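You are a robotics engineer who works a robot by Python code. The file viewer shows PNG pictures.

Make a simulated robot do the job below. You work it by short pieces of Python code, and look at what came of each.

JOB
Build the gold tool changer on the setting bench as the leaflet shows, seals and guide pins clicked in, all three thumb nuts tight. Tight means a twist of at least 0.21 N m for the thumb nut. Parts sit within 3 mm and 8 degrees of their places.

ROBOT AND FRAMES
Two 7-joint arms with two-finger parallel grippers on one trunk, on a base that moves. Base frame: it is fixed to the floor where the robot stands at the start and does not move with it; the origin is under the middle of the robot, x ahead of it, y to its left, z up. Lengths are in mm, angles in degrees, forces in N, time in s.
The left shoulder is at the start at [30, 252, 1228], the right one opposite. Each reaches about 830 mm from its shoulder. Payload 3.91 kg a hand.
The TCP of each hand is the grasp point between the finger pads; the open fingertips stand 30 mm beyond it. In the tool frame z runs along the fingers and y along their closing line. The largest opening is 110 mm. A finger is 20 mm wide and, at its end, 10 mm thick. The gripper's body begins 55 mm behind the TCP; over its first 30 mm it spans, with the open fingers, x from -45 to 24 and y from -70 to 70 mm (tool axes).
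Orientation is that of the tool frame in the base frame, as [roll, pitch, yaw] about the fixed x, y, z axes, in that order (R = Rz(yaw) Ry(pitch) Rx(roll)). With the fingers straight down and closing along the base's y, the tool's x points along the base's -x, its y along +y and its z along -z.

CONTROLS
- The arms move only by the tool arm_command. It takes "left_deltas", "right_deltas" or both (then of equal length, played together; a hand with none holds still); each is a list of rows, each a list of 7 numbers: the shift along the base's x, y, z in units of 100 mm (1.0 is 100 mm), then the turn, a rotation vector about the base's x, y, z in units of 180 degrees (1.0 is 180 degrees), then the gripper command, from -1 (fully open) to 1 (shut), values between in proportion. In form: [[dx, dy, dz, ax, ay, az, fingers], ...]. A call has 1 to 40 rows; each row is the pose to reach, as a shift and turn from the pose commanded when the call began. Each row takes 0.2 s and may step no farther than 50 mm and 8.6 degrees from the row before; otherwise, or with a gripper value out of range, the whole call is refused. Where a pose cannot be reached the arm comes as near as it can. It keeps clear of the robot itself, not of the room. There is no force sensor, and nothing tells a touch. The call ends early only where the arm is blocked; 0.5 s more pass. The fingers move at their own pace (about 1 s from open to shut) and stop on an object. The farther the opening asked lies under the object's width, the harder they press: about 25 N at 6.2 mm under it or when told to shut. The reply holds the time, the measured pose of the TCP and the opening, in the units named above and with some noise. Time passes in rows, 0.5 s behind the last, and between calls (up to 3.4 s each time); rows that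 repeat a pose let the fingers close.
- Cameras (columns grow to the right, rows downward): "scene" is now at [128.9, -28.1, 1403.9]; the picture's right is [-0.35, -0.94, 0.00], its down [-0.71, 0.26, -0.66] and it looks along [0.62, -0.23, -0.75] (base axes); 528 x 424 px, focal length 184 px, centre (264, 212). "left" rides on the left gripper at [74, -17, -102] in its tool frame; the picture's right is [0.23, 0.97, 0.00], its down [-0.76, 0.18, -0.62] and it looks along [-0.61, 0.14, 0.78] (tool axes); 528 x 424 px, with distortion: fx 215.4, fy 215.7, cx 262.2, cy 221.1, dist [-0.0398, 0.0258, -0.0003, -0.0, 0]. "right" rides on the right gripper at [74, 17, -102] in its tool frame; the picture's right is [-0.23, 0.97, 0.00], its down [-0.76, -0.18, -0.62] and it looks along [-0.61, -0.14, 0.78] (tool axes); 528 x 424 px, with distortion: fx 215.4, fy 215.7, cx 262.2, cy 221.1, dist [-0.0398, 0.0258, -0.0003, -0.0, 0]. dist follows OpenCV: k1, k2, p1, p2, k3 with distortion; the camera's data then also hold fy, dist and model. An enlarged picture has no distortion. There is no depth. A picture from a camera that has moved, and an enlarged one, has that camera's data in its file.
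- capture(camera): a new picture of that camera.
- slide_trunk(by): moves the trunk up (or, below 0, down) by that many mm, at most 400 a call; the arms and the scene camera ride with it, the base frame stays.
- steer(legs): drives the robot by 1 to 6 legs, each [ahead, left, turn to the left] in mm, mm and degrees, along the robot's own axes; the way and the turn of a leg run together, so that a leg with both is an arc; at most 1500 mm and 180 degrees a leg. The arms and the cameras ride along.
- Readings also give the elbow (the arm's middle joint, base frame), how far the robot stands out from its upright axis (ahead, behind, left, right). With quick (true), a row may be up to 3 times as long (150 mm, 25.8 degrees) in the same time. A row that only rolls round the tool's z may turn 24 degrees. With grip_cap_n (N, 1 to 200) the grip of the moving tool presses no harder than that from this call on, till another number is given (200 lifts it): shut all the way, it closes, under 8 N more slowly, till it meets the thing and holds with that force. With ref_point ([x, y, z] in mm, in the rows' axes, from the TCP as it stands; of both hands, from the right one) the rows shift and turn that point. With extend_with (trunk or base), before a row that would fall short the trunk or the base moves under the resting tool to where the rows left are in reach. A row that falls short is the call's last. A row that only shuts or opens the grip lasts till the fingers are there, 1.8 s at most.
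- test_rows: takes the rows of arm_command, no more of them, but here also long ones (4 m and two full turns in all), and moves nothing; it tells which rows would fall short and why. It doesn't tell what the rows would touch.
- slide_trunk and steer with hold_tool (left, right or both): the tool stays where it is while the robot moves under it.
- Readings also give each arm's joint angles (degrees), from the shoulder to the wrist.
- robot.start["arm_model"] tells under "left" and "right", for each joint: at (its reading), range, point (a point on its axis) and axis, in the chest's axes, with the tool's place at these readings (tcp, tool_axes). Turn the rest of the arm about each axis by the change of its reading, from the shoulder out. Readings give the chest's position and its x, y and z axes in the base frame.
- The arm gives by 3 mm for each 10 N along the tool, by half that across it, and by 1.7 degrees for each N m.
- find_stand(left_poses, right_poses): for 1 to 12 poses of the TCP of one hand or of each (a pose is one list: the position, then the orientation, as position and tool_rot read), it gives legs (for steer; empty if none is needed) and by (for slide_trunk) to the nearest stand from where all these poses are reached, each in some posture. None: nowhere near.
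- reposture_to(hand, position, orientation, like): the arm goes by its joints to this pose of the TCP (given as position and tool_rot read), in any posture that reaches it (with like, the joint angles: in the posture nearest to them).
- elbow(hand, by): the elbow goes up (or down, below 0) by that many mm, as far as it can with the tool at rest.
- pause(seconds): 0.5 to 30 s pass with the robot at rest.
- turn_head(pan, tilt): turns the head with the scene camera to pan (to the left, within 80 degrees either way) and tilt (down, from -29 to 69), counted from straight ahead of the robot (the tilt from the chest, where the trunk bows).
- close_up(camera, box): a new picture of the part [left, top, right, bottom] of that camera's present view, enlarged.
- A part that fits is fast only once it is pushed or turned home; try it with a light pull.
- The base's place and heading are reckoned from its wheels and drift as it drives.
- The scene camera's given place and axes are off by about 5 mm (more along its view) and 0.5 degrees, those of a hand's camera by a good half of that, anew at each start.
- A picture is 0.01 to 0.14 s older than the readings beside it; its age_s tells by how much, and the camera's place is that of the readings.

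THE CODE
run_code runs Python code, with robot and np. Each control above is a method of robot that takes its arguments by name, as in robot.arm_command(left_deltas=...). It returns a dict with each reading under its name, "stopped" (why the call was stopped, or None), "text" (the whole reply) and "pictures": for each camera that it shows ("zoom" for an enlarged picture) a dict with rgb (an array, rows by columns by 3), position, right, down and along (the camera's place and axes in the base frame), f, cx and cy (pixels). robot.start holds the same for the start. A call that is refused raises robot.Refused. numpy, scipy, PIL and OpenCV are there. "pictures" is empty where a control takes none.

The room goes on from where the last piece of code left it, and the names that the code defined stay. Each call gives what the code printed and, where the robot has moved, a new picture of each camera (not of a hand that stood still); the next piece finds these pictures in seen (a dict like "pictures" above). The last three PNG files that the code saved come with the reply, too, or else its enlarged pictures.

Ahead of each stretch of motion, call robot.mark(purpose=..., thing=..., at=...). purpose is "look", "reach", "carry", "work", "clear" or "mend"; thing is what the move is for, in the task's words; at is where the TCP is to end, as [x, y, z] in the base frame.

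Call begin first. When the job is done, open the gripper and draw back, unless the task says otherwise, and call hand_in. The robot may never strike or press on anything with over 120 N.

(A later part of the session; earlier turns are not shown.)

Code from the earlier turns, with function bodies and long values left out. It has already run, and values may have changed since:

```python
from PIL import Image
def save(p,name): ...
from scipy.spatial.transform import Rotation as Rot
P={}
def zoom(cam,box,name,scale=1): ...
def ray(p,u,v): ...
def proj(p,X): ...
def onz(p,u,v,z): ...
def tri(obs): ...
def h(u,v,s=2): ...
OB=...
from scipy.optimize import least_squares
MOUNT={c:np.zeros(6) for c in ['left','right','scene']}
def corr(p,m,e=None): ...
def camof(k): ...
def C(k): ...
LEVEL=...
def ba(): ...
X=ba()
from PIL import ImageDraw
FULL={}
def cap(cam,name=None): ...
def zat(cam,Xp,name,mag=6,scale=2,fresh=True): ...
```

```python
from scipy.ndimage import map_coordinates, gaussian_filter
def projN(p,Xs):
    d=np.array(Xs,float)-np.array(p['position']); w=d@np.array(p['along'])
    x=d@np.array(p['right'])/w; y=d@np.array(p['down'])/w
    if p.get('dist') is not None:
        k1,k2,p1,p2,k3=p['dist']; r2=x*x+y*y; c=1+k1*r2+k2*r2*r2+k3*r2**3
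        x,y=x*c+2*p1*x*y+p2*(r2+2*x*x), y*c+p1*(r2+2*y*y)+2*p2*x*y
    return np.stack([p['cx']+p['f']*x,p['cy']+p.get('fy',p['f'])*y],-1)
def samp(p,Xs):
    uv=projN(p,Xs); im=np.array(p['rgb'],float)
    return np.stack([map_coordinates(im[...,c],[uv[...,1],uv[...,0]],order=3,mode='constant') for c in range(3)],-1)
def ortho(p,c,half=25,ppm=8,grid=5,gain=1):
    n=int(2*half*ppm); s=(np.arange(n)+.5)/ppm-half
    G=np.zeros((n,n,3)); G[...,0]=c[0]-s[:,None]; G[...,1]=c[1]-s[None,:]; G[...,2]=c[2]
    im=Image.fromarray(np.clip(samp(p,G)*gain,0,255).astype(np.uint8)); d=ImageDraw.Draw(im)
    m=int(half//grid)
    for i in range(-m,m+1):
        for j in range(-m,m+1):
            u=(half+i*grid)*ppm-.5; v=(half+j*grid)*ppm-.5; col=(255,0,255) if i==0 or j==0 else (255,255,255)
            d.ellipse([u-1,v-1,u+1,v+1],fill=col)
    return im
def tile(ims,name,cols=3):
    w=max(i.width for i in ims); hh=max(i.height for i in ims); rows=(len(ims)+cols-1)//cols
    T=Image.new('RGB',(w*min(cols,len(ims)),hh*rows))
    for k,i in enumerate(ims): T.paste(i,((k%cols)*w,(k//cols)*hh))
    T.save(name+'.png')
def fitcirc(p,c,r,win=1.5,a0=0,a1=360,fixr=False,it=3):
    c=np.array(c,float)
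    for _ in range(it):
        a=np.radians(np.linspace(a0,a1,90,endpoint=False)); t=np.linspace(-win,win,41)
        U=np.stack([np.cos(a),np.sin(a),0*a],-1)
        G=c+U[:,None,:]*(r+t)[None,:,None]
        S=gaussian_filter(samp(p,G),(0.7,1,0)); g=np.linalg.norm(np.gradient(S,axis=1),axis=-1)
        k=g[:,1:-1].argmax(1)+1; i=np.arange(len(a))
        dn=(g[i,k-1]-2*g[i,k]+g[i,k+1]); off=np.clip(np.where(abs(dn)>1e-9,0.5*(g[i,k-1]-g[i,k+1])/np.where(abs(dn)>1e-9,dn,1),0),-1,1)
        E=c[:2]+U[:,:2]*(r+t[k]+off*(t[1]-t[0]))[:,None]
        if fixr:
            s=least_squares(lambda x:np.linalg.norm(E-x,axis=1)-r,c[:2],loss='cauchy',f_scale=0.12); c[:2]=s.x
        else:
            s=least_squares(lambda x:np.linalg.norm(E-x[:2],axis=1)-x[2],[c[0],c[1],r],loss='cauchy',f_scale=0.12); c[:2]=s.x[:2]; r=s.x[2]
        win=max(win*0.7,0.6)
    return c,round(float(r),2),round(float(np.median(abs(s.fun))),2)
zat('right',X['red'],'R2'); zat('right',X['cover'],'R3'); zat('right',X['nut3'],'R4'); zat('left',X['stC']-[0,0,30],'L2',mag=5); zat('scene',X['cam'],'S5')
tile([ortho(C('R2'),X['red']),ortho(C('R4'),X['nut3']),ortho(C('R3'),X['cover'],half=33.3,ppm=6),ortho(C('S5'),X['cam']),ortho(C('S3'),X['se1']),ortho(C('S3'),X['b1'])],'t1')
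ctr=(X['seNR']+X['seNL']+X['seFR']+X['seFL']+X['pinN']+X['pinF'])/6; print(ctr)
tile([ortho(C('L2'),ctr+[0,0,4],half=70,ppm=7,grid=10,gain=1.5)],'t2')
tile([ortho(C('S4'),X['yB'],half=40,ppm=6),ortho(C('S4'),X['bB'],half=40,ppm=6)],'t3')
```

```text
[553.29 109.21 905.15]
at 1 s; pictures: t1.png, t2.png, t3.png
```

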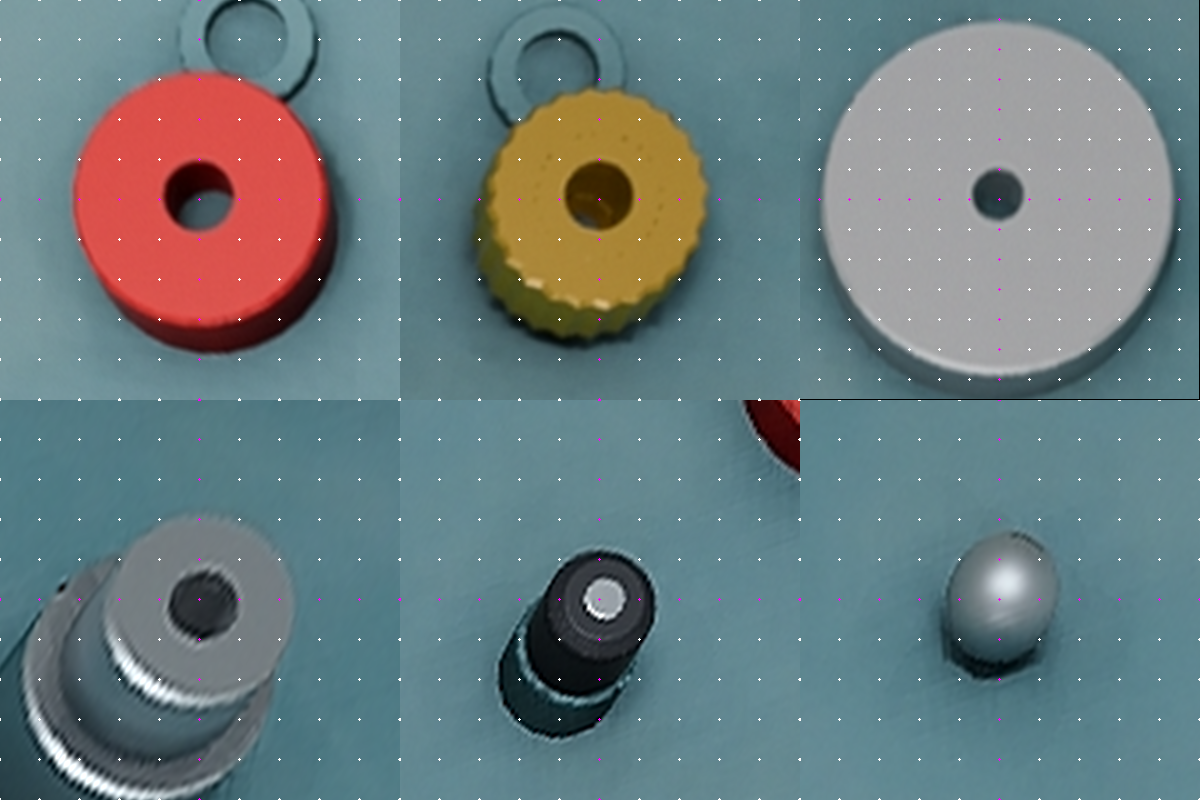

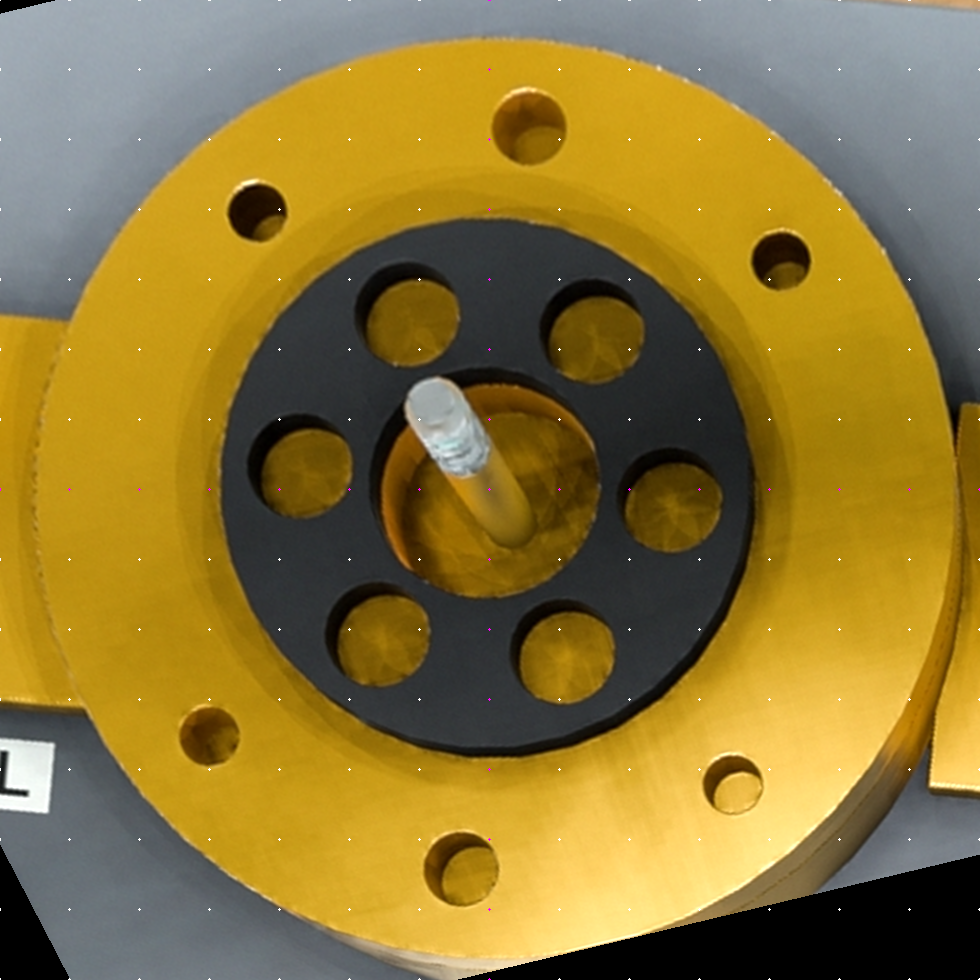

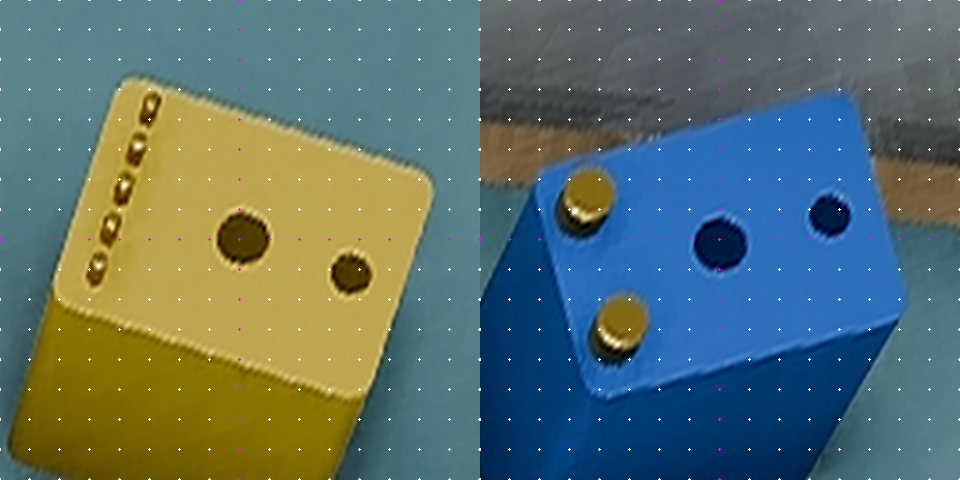

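```python
s0=corr(robot.start['pictures']['scene'],MOUNT['scene']); cap('scene'); s1=corr(FULL['scene'],MOUNT['scene']); r0=corr(robot.start['pictures']['right'],MOUNT['right'])
print('bench right front',onz(s0,397,231,865),onz(r0,136,150,865),'right back',onz(s0,335,161,865))
print('bench left front',onz(s1,124,209,865),'leaflet',onz(s1,167,179,865),onz(s1,236,202,865),onz(s1,256,180,865))
print('floor corner right',onz(r0,211,94,0))
AM=robot.start['arm_model']
def fk(side,q,st):
    m=AM[side]; T=np.eye(4); pts=[]
    for i in range(7):
        p=np.array(m['point'][i]); a=np.array(m['axis'][i]); a=a/np.linalg.norm(a)
        pts.append(T[:3,:3]@p+T[:3,3])
        R=Rot.from_rotvec(a*np.radians(q[i]-m['at'][i])).as_matrix(); D=np.eye(4); D[:3,:3]=R; D[:3,3]=p-R@p; T=T@D
    Cx=np.array(st['chest axes']).T; c=np.array(st['chest position'])
    return c+Cx@(T[:3,:3]@np.array(m['tcp'])+T[:3,3]), Cx@T[:3,:3]@np.array(m['tool_axes']).T, [c+Cx@p for p in pts]
ST=robot.start
print(fk('right',ST['right_joint angles'],ST))
tile([Image.fromarray(np.array(robot.start['pictures']['scene']['rgb'])).resize((1056,848),Image.BICUBIC)],'t1')
tile([Image.fromarray(np.array(FULL['scene']['rgb'])).resize((1056,848),Image.BICUBIC)],'t2')
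print(cap('right').keys())
```

```text
bench right front [ 325.77 -603.34  865.  ] [ 328.12 -606.15  865.  ] right back [ 777.82 -654.73  865.  ]
bench left front [459.96 794.76 865.  ] leaflet [704.57 776.82 865.  ] [665.48 362.52 865.  ] [853.01 341.95 865.  ]
floor corner right [ 337.56 -610.08    0.  ]
(array([ 301.37, -309.88, 1229.82]), array([[-1., -0.,  0.],
       [-0.,  1., -0.],
       [-0., -0., -1.]]), [array([  28.93, -182.7 , 1228.87]), array([  28.93, -252.7 , 1228.87]), array([  35.35, -336.29, 1283.15]), array([  77.19, -522.46, 1420.04]), array([ 160.96, -464.38, 1432.9 ]), array([ 300.97, -309.82, 1419.78]), array([ 301.05, -309.84, 1364.75])])
dict_keys(['stopped', 'text', 'taken', 'pictures'])
at 1 s; pictures: t1.png, t2.png
```

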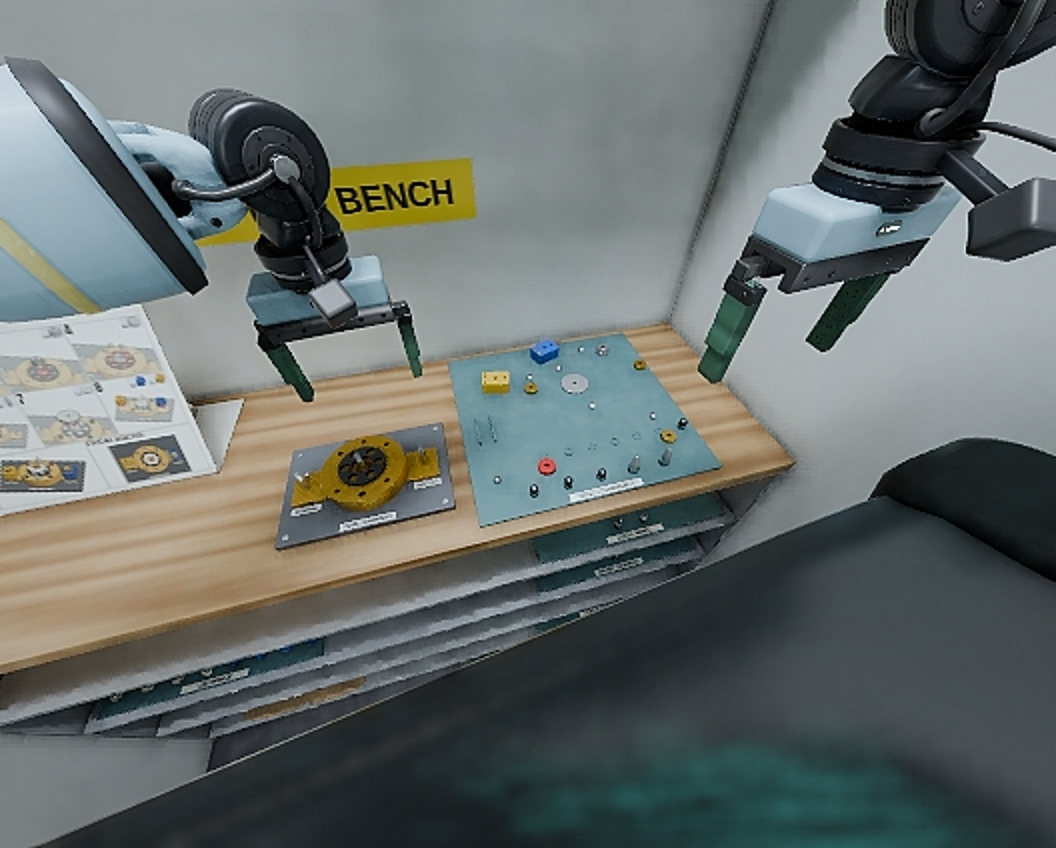

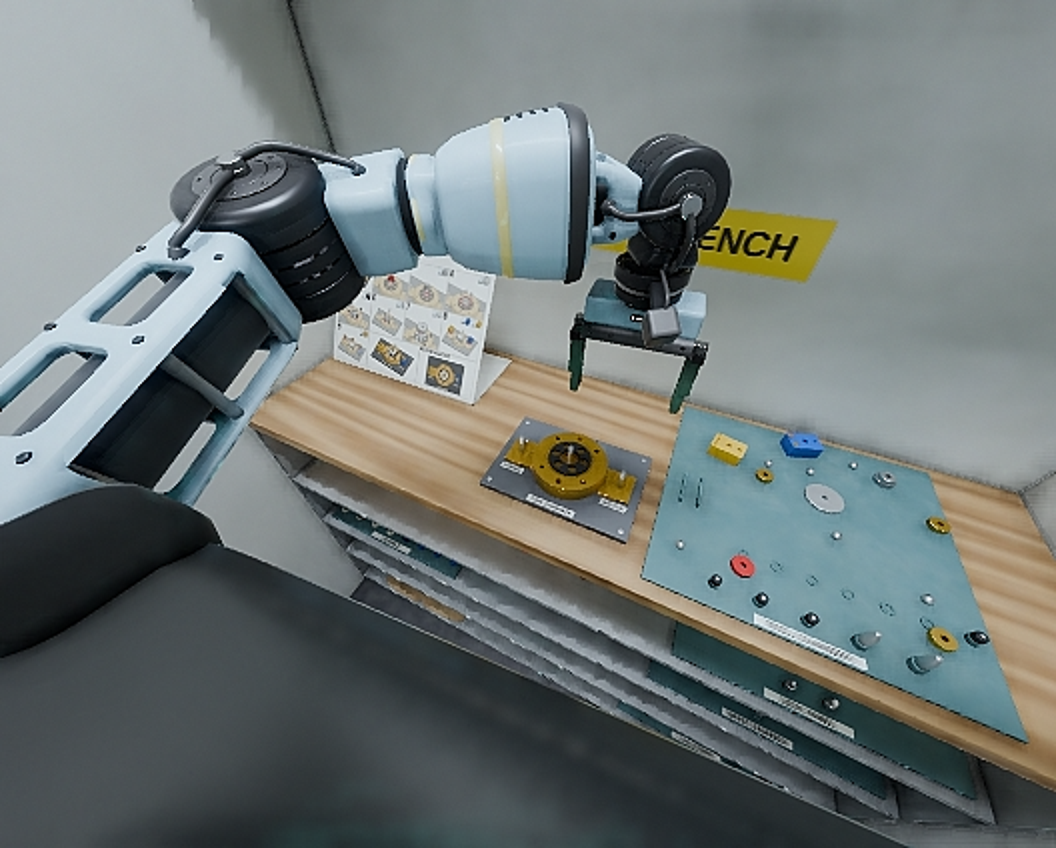

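```python
zoom('right',[100,0,330,185],'R5',2)
for uv in [(211,94),(186,0)]: print(onz(r0,*uv,0))
for uv in [(2,100),(300,195),(520,262),(760,303),(1054,385)]: print('back edge',onz(C('S4'),*h(*uv),865))
a=robot.start['pictures']['scene']
print('sign corner',tri([(s0,*h(472,159)),(s1,*h(837,221))]),tri([(s0,*h(476,218)),(s1,*h(806,282))]))
```

```text
[ 337.56 -610.08    0.  ]
[ -21.   -582.97    0.  ]
back edge [ 831.34 -108.36  865.  ]
back edge [ 814.53 -208.98  865.  ]
back edge [ 804.69 -277.91  865.  ]
back edge [ 811.06 -351.24  865.  ]
back edge [ 802.51 -433.67  865.  ]
sign corner (array([ 885.86, -200.35, 1231.16]), array([0.85, 0.85])) (array([ 817.2 , -181.25, 1160.75]), array([0.34, 0.34]))
at 1 s; pictures: R5.png
```

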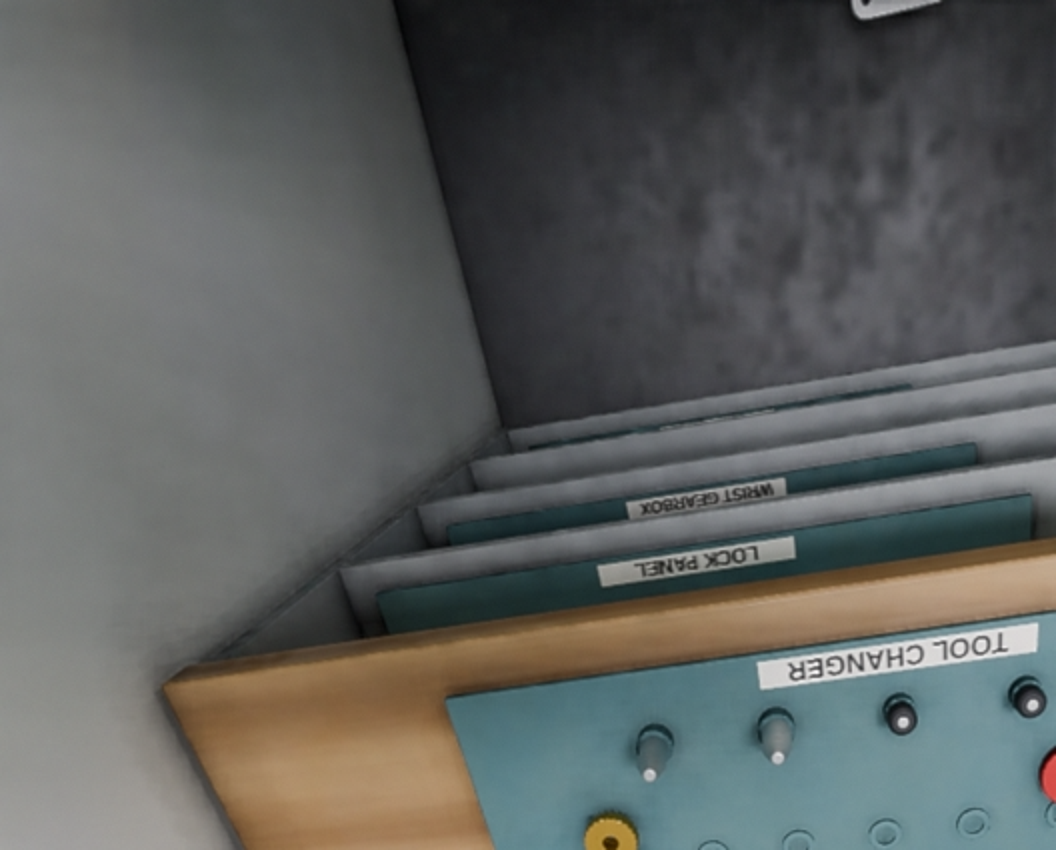

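```python
def pose(x,y,z,yaw=0): return [float(x),float(y),float(z),180.,0.,180.+yaw]
RP=[pose(562,204,940,-5),pose(562,204,1010,-5),pose(757,-296,905,10),pose(757,-296,980,10),pose(726,-428,905),pose(726,-428,980),pose(646,-480,900),pose(406,-383,920),pose(428,-144,905),pose(607,104,1020),pose(467,-462,905),pose(744,-384,898)]
print(robot.find_stand(right_poses=RP)['text'])
print(robot.find_stand(right_poses=[pose(562,225,940,-5),pose(562,225,1010,-5),pose(780,-296,905,10),pose(780,-296,980,10),pose(750,-438,905),pose(750,-438,980)]+RP[6:])['text'])
```

```text
legs: [[75.0, 0.0, 0.0], [0.0, 0.0, 15.0]]
by: -300.0
legs: None
by: None
at 1 s; pictures: scene
```

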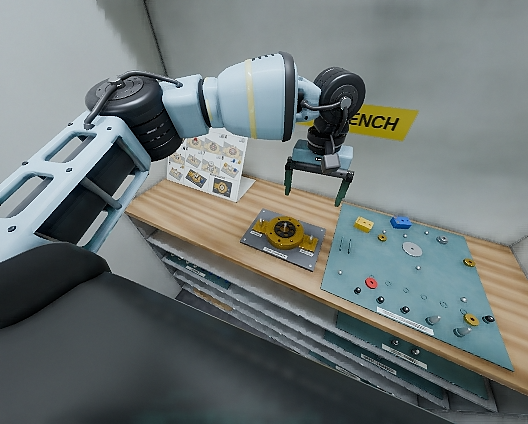

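```python
for ps in [[pose(700,-250,950)],[pose(750,-250,950)],[pose(800,-250,950)],[pose(850,-250,950)],[pose(900,-250,950)],[pose(1000,-250,950)],[pose(562,204,940)],[pose(562,300,940)],[pose(757,-296,905,10)],[pose(726,-428,905)]]:
    print(ps, robot.find_stand(right_poses=ps)['text'].replace('\n',' '))
cur=np.array(ST['right_position'])
for t in [(757,-296,905),(562,204,940),(553,109,950),(726,-428,905)]:
    d=(np.array(t)-cur)/100
    print(t,robot.test_rows(right_deltas=[[*d,0,0,0,-1]])['text'])
for z in [0,150,300]: print(onz(r0,293,3,z))
```

```text
[[700.0, -250.0, 950.0, 180.0, 0.0, 180.0]] legs: [[75.0, 0.0, 0.0], [0.0, 0.0, 15.0]] by: -100.0
[[750.0, -250.0, 950.0, 180.0, 0.0, 180.0]] legs: [[75.0, 0.0, 0.0], [0.0, 0.0, 30.0]] by: -100.0
[[800.0, -250.0, 950.0, 180.0, 0.0, 180.0]] legs: [[75.0, -75.0, 0.0], [0.0, 0.0, 60.0]] by: 0.0
[[850.0, -250.0, 950.0, 180.0, 0.0, 180.0]] legs: [[75.0, -150.0, 0.0], [0.0, 0.0, 60.0]] by: -100.0
[[900.0, -250.0, 950.0, 180.0, 0.0, 180.0]] legs: [[75.0, -150.0, 0.0], [0.0, 0.0, 60.0]] by: -100.0
[[1000.0, -250.0, 950.0, 180.0, 0.0, 180.0]] legs: [[1200.0, -75.0, 0.0], [0.0, 0.0, 15.0]] by: 0.0
[[562.0, 204.0, 940.0, 180.0, 0.0, 180.0]] legs: [[75.0, 150.0, 0.0], [0.0, 0.0, 15.0]] by: 0.0
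[[562.0, 300.0, 940.0, 180.0, 0.0, 180.0]] legs: [[75.0, 75.0, 0.0], [0.0, 0.0, 30.0]] by: -100.0
[[757.0, -296.0, 905.0, 180.0, 0.0, 190.0]] legs: [[75.0, 0.0, 0.0], [0.0, 0.0, 30.0]] by: -100.0
[[726.0, -428.0, 905.0, 180.0, 0.0, 180.0]] legs: [[75.0, -75.0, 0.0], [0.0, 0.0, 30.0]] by: -100.0
(757, -296, 905) right hand would fall short: row 1 (row 1: joint 1, 2 at its end (1 is at the shoulder); short by 187.0 mm and 0.0 degrees; no clear posture reaches the last pose from here; it does with the base 100.0 mm ahead and 0.0 to the left and the trunk moved by -150.0; with extend_with the robot looks for a place from which the rows are in reach)
(562, 204, 940) right hand would fall short: row 1 (row 1: joint 1, 2 at its end (1 is at the shoulder); short by 396.0 mm and 0.0 degrees; no clear posture reaches the last pose from here; it does with the base 141.0 mm ahead and 141.0 to the left; with extend_with the robot looks for a place from which the rows are in reach)
(553, 109, 950) right hand would fall short: row 1 (row 1: joint 2 at its end (1 is at the shoulder); short by 303.0 mm and 0.0 degrees; no clear posture reaches the last pose from here; it does with the base 100.0 mm ahead and 0.0 to the left and the trunk moved by -300.0; with extend_with the robot looks for a place from which the rows are in reach)
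(726, -428, 905) right hand would fall short: row 1 (row 1: joint 1, 2, 7 at its end (1 is at the shoulder); short by 138.0 mm and 0.0 degrees; no clear posture reaches the last pose from here; it does with the base 100.0 mm ahead and 0.0 to the left and the trunk moved by -150.0; with extend_with the robot looks for a place from which the rows are in reach)
[  94.31 -128.02    0.  ]
[ 109.24 -146.57  150.  ]
[ 124.17 -165.11  300.  ]
at 1 s; pictures: scene
```

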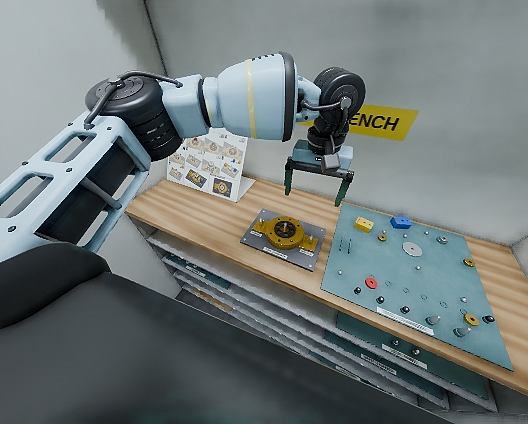

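```python
p=zoom('right',[200,0,460,130],'R6',2)
im=np.array(p['rgb'],float); Image.fromarray(np.clip((im/255)**0.6*300,0,255).astype(np.uint8)).resize((1056,850),Image.BICUBIC).save('t1.png')
p=zoom('right',[260,0,340,60],'R7',2)
```

```text
at 1 s; pictures: R6.png, t1.png, R7.png
```

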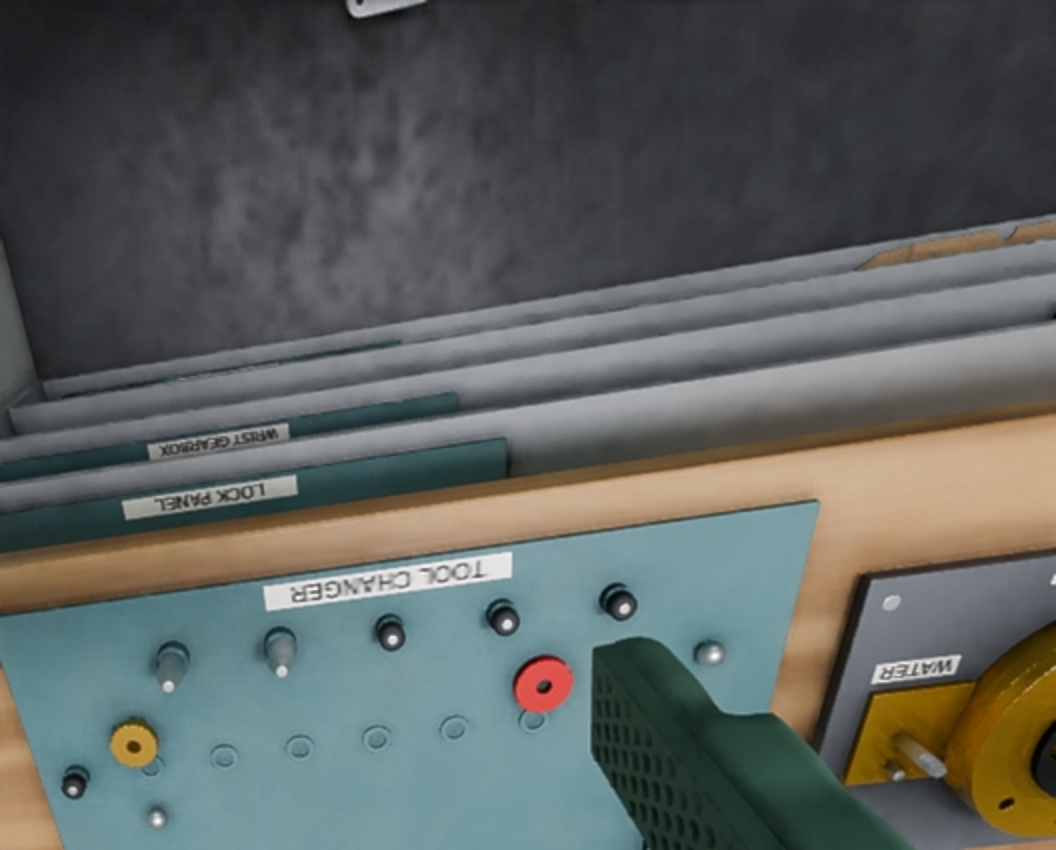

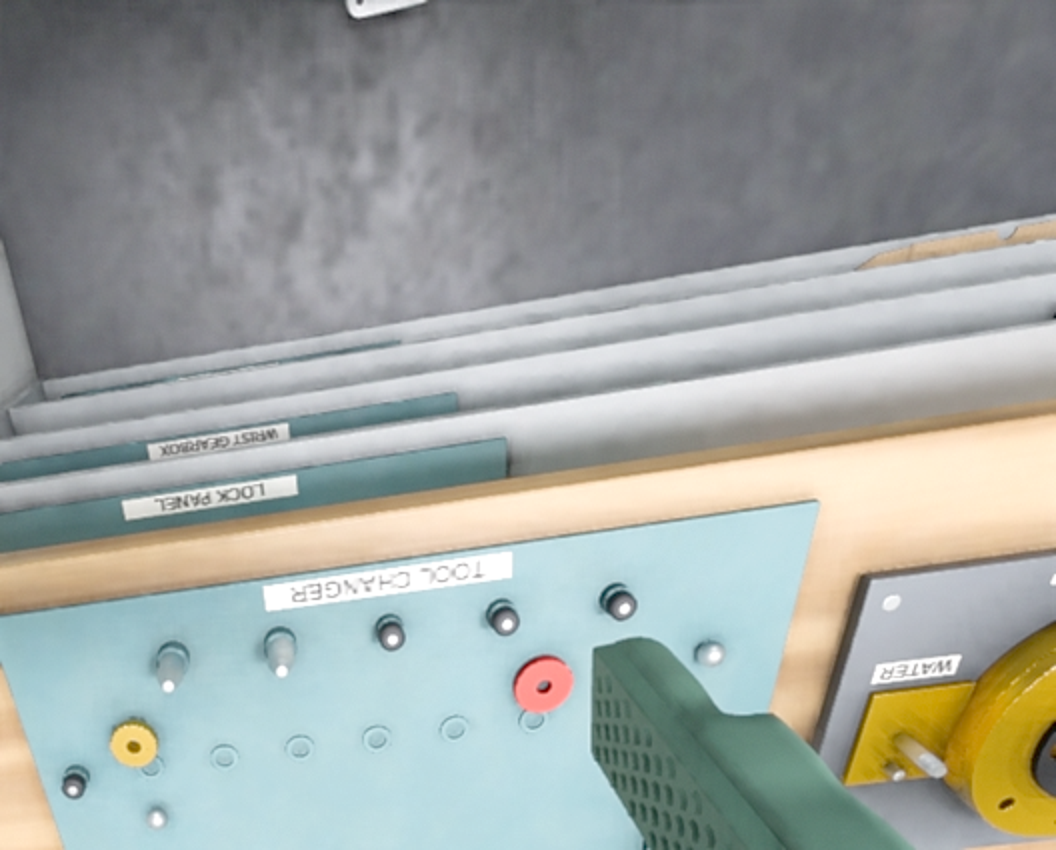

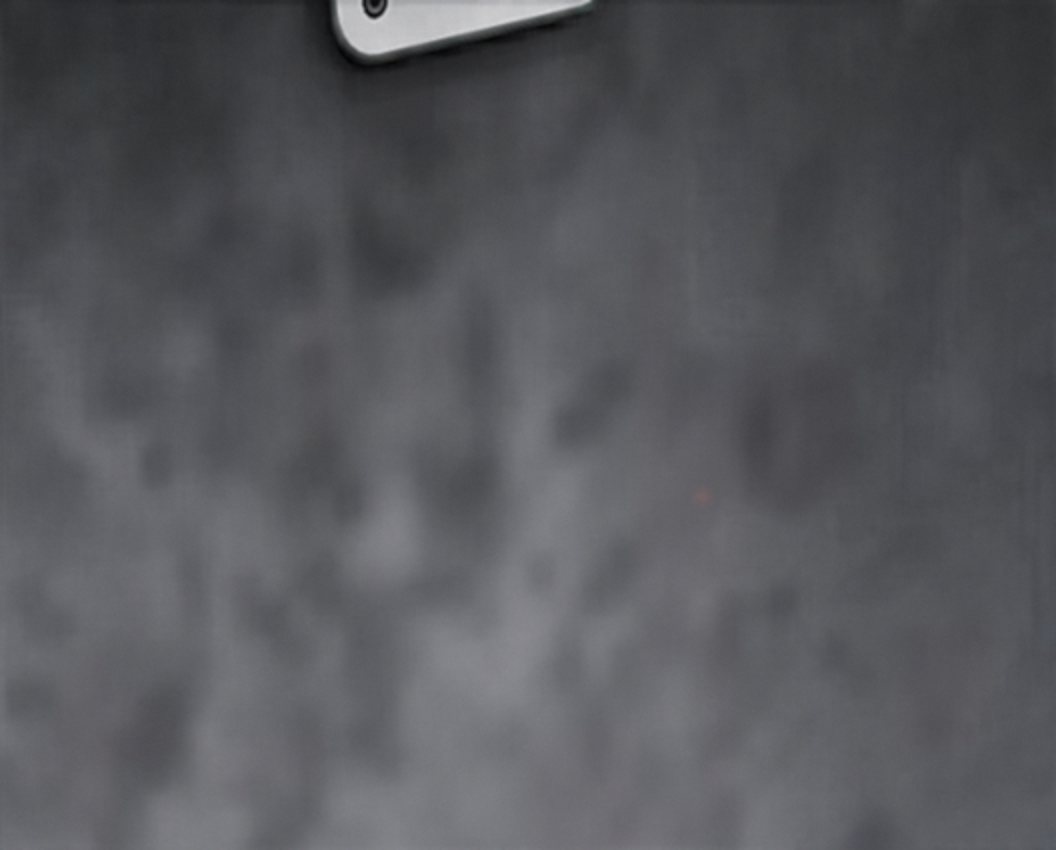

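```python
def Rz(a): return Rot.from_euler('z',a,degrees=True).as_matrix()
def TR(cd,tilt=0):
    # cd: direction (deg) from the TCP to the hand camera; tilt>0: fingers lean toward the camera side
    return Rz(cd)@Rot.from_euler('y',-tilt,degrees=True).as_matrix()@np.diag([1.,-1,-1])
def stand(dx,dy,hd):
    return {'chest axes':(Rz(hd)@np.array(ST['chest axes']).T).T,'chest position':Rz(hd)@np.array(ST['chest position'])+[dx,dy,0]}
def ik(side,pos,R,st,q0,ez=None,w=0.02):
    rg=np.array(AM[side]['range'])
    def f(q):
        p,Rr,pts=fk(side,q,st)
        r=[p-pos,200*Rot.from_matrix(Rr@R.T).as_rotvec(),w*(q-q0)]
        if ez is not None: r.append([0.1*(pts[3][2]-ez)])
        return np.concatenate(r)
    s=least_squares(f,np.clip(q0,rg[:,0]+.1,rg[:,1]-.1),bounds=(rg[:,0],rg[:,1]))
    p,Rr,pts=fk(side,s.x,st)
    return s.x,np.linalg.norm(p-pos),pts[3]
T=[('red',(468,-184,900),160,0),('ctr',(553,109,945),160,0),('ctrhi',(553,109,1010),160,0),('cam',(726,-428,905),150,0),('b6',(744,-384,900),150,0),('b1',(470,-94,900),160,0),('se1',(428,-144,905),150,0),('pin2',(406,-383,915),140,0),('se4',(467,-462,905),140,0),('nut2',(646,-480,900),130,0),('blue',(757,-296,905),14,30),('blueP',(545,14,930),85,30),('yel',(698,-161,905),-17,20),('yelP',(562,204,930),85,20),('nutS',(562,204,945),200,0),('pinF',(607,104,990),175,0)]
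for sd in [(120,70,15),(125,65,20)]:
    st=stand(*sd); print(sd)
    for n,p,cd,t in T:
        q,e,el=ik('right',np.array(p,float),TR(cd,t),st,np.array([70,25,60,80,-60,80,-(cd-40)]),ez=1130)
        print(n.ljust(6),np.round(q),round(e,1),np.round(el))
```

```text
(120, 70, 15)
red    [  25.   74.  -35.  137. -118.   85.  -91.] 0.0 [ 336. -461. 1129.]
ctr    [  86.   25.  -83.  103. -107.   93.  -69.] 0.0 [ 530. -199. 1129.]
ctrhi  [  85.   23.  -71.  105. -106.  105.  -69.] 0.0 [ 531. -191. 1129.]
cam    [  61.   63.  -42.   57. -109.   86. -148.] 0.0 [ 420. -409. 1128.]
b6     [  66.   60.  -50.   58. -108.   85. -143.] 0.0 [ 438. -393. 1128.]
b1     [  69.   62.  -81.  135. -118.   86.  -72.] 0.0 [ 432. -398. 1127.]
se1    [  46.   72.  -60.  144. -122.   87.  -67.] 1.2 [ 368. -445. 1127.]
pin2   [ -51.   48.   53.  132. -114.   88. -119.] 0.0 [ 110. -468. 1129.]
se4    [ -44.   56.   52.  111. -110.   86. -131.] 0.0 [ 161. -481. 1129.]
nut2   [  25.   72.  -11.   72. -106.   84. -129.] 0.0 [ 341. -459. 1129.]
blue   [  50.   69.  -46.   88. -116.   52.   18.] 0.0 [ 385. -435. 1128.]
blueP  [  73.   57.  -79.  123. -109.   56.   -7.] 0.0 [ 453. -376. 1127.]
yel    [  71.   59.  -71.  103. -128.   79.   77.] 0.0 [ 447. -382. 1128.]
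yelP   [  87.   20.  -87.   96. -110.   68.    6.] 0.0 [ 532. -168. 1128.]
nutS   [  87.    8.  -82.   84. -108.   93. -111.] 0.0 [ 526. -102. 1129.]
pinF   [  85.   23.  -71.   94. -108.  101.  -94.] 0.0 [ 531. -191. 1129.]
(125, 65, 20)
red    [  -5.   74.   -7.  141. -121.   86.  -89.] 0.0 [ 344. -464. 1129.]
ctr    [  85.   30.  -82.  108. -107.   93.  -64.] 0.0 [ 555. -200. 1129.]
ctrhi  [  84.   29.  -70.  110. -104.  105.  -64.] 0.0 [ 556. -191. 1129.]
cam    [  41.   70.  -25.   65. -107.   85. -145.] 0.0 [ 419. -425. 1129.]
b6     [  51.   68.  -36.   66. -107.   84. -140.] 0.0 [ 439. -410. 1128.]
b1     [  61.   67.  -75.  140. -120.   86.  -69.] 0.0 [ 451. -400. 1127.]
se1    [  29.   74.  -45.  144. -120.   86.  -67.] 14.1 [ 391. -442. 1127.]
pin2   [ -55.   39.   58.  135. -115.   88. -122.] 0.0 [ 106. -453. 1129.]
se4    [ -50.   48.   59.  114. -110.   86. -133.] 0.0 [ 160. -472. 1129.]
nut2   [  -6.   72.   20.   78. -106.   84. -127.] 0.0 [ 340. -465. 1129.]
blue   [  24.   73.  -21.   94. -117.   52.   20.] 0.0 [ 389. -444. 1129.]
blueP  [  67.   63.  -73.  128. -112.   56.   -3.] 0.0 [ 471. -380. 1127.]
yel    [  62.   65.  -63.  108. -130.   80.   80.] 0.0 [ 460. -392. 1128.]
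yelP   [  86.   25.  -87.  101. -112.   68.   11.] 0.0 [ 557. -169. 1128.]
nutS   [  86.   14.  -82.   89. -108.   93. -107.] 0.0 [ 552. -104. 1129.]
pinF   [  84.   30.  -71.  100. -107.  101.  -89.] 0.0 [ 556. -196. 1129.]
at 1 s; pictures: none, as the robot has not moved
```

```python
for q4 in [2,10,20,25,30,40,130,138,141,144]:
    q=np.array(AM['right']['at']); q[3]=q4; _,_,pts=fk('right',q,ST); print(q4,round(np.linalg.norm(pts[5]-pts[1])),end='; ')
print()
W=np.array([(428,-144,905),(428,-144,975),(423,-204,975),(417,-263,975),(470,-94,975),(726,-428,905),(744,-384,900),(646,-480,900),(562,204,945)])+[0,0,190]
for xs in [140,155,170,185]:
    for ys in [-150,-180,-210]:
        print(xs,ys,np.round(np.linalg.norm(W-[xs,ys,1229],axis=1)))
```

```text
2 641; 10 643; 20 641; 25 638; 30 634; 40 622; 130 326; 138 286; 141 271; 144 256; 
140 -150 [318. 295. 295. 306. 341. 662. 662. 620. 559.]
140 -180 [320. 297. 291. 296. 347. 650. 652. 604. 578.]
140 -210 [324. 302. 290. 289. 356. 639. 644. 590. 599.]
155 -150 [304. 280. 281. 292. 326. 649. 649. 608. 548.]
155 -180 [306. 283. 277. 282. 333. 637. 639. 592. 567.]
155 -210 [311. 288. 276. 275. 342. 626. 630. 577. 588.]
170 -150 [291. 266. 266. 279. 312. 636. 635. 596. 536.]
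170 -180 [293. 268. 262. 268. 319. 623. 625. 580. 557.]
170 -210 [298. 274. 261. 261. 328. 612. 616. 565. 578.]
185 -150 [278. 251. 252. 266. 297. 623. 622. 584. 526.]
185 -180 [280. 254. 248. 255. 304. 610. 611. 567. 546.]
185 -210 [285. 260. 247. 246. 314. 598. 602. 552. 568.]
at 1 s; pictures: none, as the robot has not moved
```

```python
robot.mark(purpose='reach',thing='red disc of the tool changer',at=[448,-138,1229])
r=robot.steer(legs=[[66,40,20]]); print(r['text'])
r=robot.turn_head(pan=-32,tilt=50); ST1=r; print(r['text'])
```

```text
time: 3.4
left_position: [511.3, 262.9, 1145.7]
left_tool_rot: [179.9, 0.0, -160.2]
left_opening: 109.9
left_joint angles: [120.4, 15.8, -93.8, 82.2, -75.3, 92.5, -113.7]
left_elbow: [279.0, 462.2, 1313.8]
right_position: [446.7, -136.0, 1227.5]
right_tool_rot: [180.0, 0.0, -160.1]
right_opening: 110.0
right_joint angles: [8.1, 123.2, 31.9, 127.7, -50.4, 86.3, -132.2]
right_elbow: [309.4, -410.9, 1418.2]
trunk travel left (down, up): [-482.0, 33.0]
robot x, y, heading: [55.8, 51.7, 19.9]
stands out: [546.0, 280.0, 380.0, 601.0]
chest position: [69.4, 55.6, 1234.1]
chest axes: [[0.9097, 0.3263, -0.257], [-0.3377, 0.9412, -0.0003], [0.2418, 0.087, 0.9664]]
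head pan, tilt: [20.1, 45.0]
time: 5.0
left_position: [511.0, 262.7, 1146.1]
left_tool_rot: [179.9, 0.0, -160.2]
left_opening: 109.9
left_joint angles: [120.4, 15.8, -93.8, 82.2, -75.3, 92.5, -113.7]
left_elbow: [279.0, 462.2, 1313.8]
right_position: [446.5, -136.3, 1227.6]
right_tool_rot: [180.0, 0.0, -160.1]
right_opening: 110.0
right_joint angles: [8.1, 123.2, 31.9, 127.6, -50.4, 86.3, -132.2]
right_elbow: [309.4, -410.9, 1418.2]
trunk travel left (down, up): [-482.0, 33.0]
robot x, y, heading: [55.9, 51.8, 20.0]
stands out: [546.0, 280.0, 380.0, 602.0]
chest position: [69.1, 55.2, 1234.1]
chest axes: [[0.9097, 0.3266, -0.2565], [-0.3379, 0.9412, 0.0], [0.2414, 0.0867, 0.9665]]
head pan, tilt: [-32.0, 49.9]
at 5 s; pictures: scene, right, left
```

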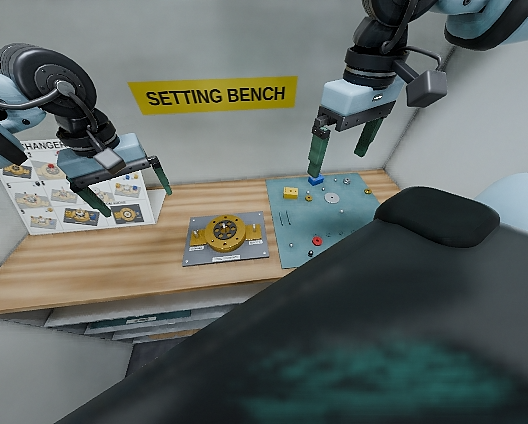

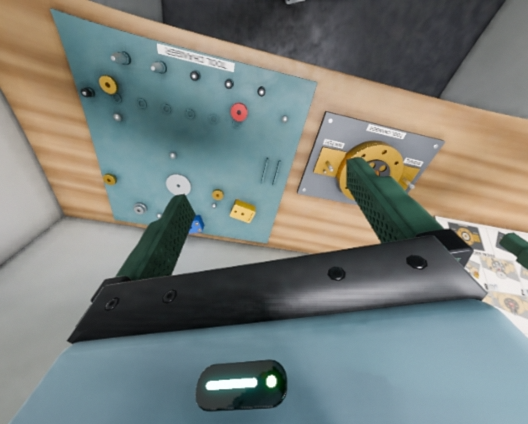

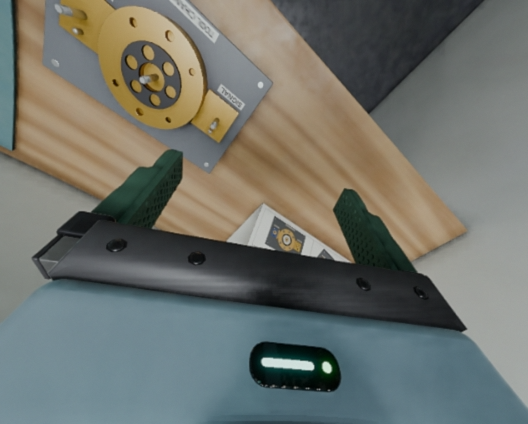

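```python
for i in range(4):
    p=cap('right')['pictures']['right']; print(p['position'],np.round(p['right'],5).tolist(),np.round(p['along'],5).tolist())
zoom('scene',[0,135,88,205],'Sleaf',2)
zat('right',X['red']+[0,-30,0],'R10',mag=3,scale=2)
zat('right',(X['cover']+X['yB'])/2,'R11',mag=3,scale=2)
```

```text
[ 371.7 -146.4 1330.9] [-0.1164, 0.9932, -0.0003] [0.6192, 0.0723, -0.782]
[ 371.7 -146.4 1330.9] [-0.1164, 0.9932, -0.0003] [0.6192, 0.0723, -0.782]
[ 371.7 -146.4 1330.9] [-0.1164, 0.9932, -0.0003] [0.6192, 0.0723, -0.782]
[ 371.7 -146.4 1330.9] [-0.1164, 0.9932, -0.0003] [0.6192, 0.0723, -0.782]
at 5 s; pictures: Sleaf.png, R10.png, R11.png
```

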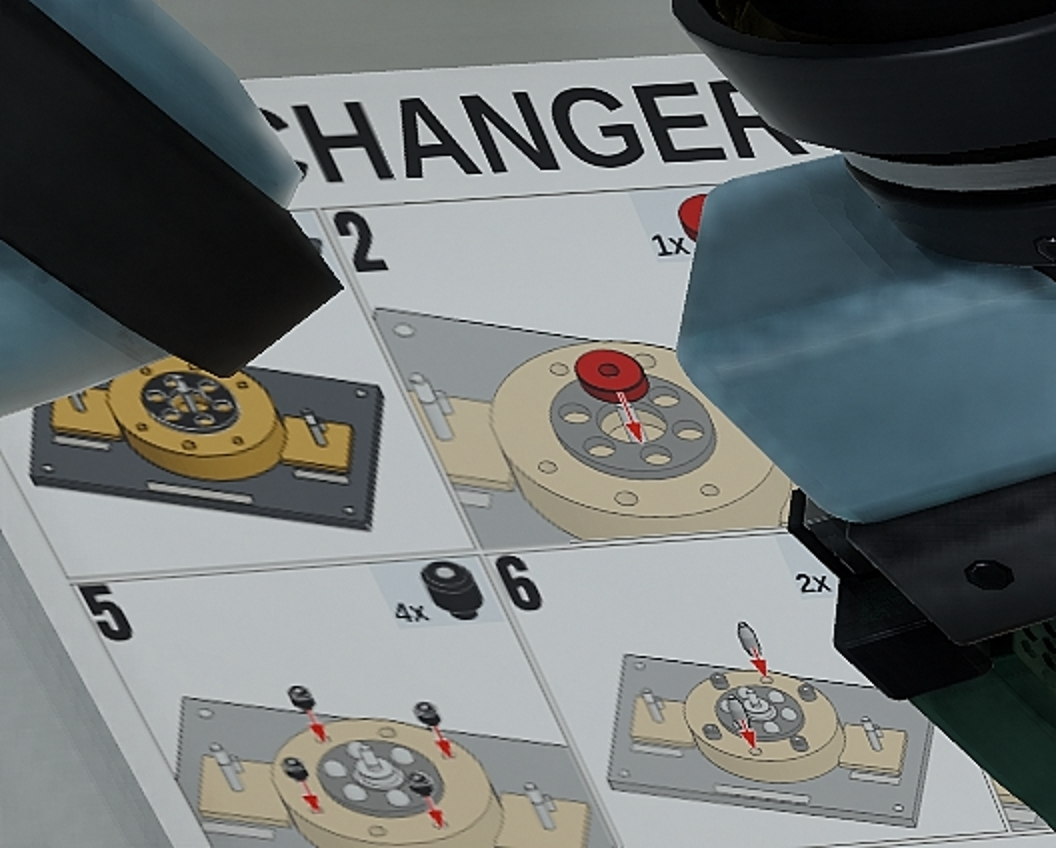

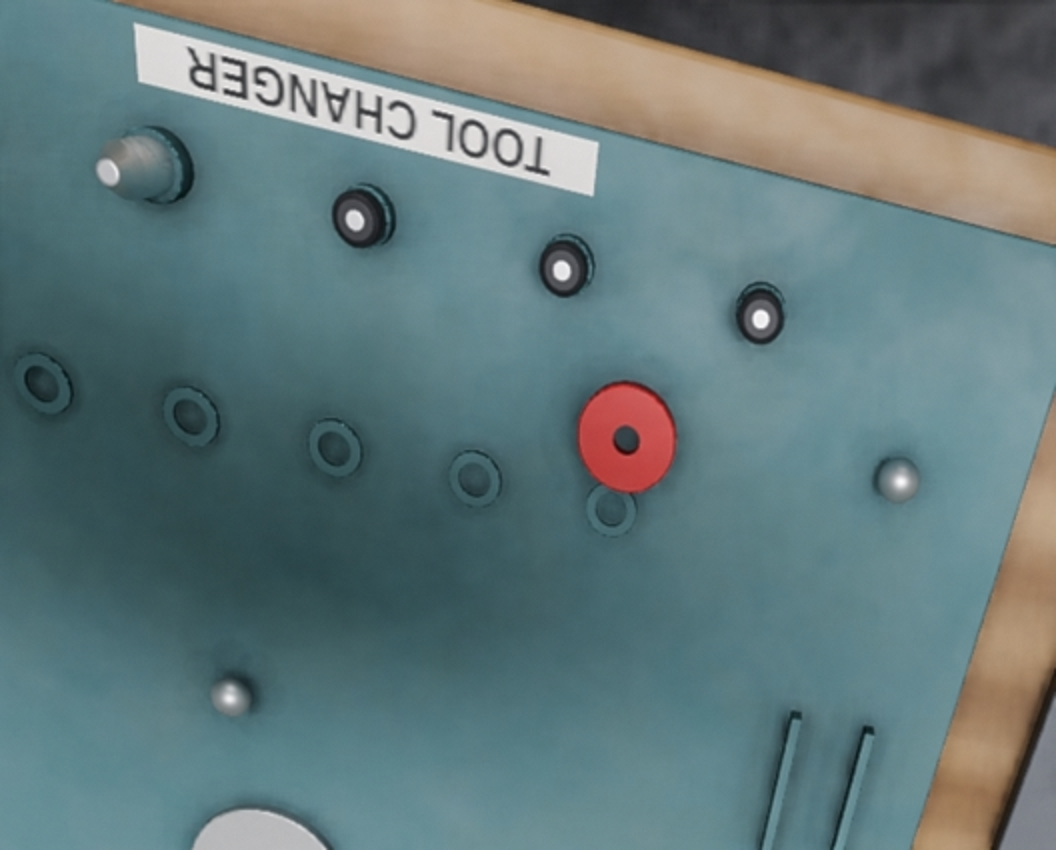

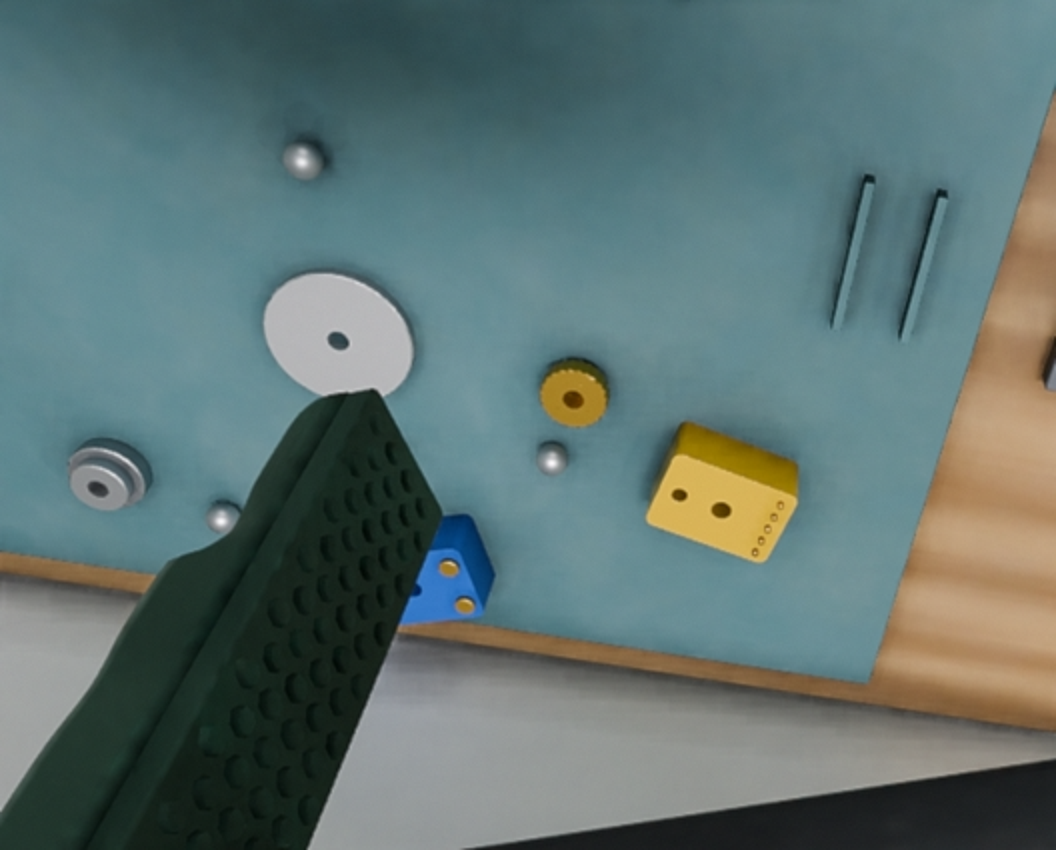

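```python
OB['R10']=dict(p1=(108,172),se3=(355,219),se2=(562,270),se1=(761,319),red=(626,439),b1=(897,480),b2=(232,695),r5=(44,383),r4=(191,416),r3=(335,447),r2=(475,478))
OB['R11']=dict(b2=(304,160),cover=(338,340),nut1=(573,400),b4=(552,459),b6=(223,518),cam=(98,489),yS=(679,495),yB=(721,510))
for k in ['R10','R11']:
    print(k,{n:np.round(onz(C(k),*h(*uv),X[n][2])-X[n],1)[:2].tolist() for n,uv in OB[k].items()})
zoom('left',[40,0,280,180],'L10',2); zoom('right',[295,105,450,220],'R12',2); zoom('scene',[178,200,276,276],'S10',2)
```

```text
R10 {'p1': [-0.0, 0.4], 'se3': [0.0, 0.9], 'se2': [-0.4, 1.4], 'se1': [0.3, 1.1], 'red': [-0.2, 1.0], 'b1': [0.3, 0.9], 'b2': [0.0, 0.9], 'r5': [-0.0, 1.0], 'r4': [0.1, 0.2], 'r3': [-0.0, 1.0], 'r2': [-0.1, 1.0]}
R11 {'b2': [0.6, 0.8], 'cover': [-0.2, 0.8], 'nut1': [0.3, 1.0], 'b4': [-0.1, 1.1], 'b6': [0.6, 0.8], 'cam': [0.2, 0.2], 'yS': [-0.3, 0.8], 'yB': [0.6, 0.7]}
at 5 s; pictures: L10.png, R12.png, S10.png
```

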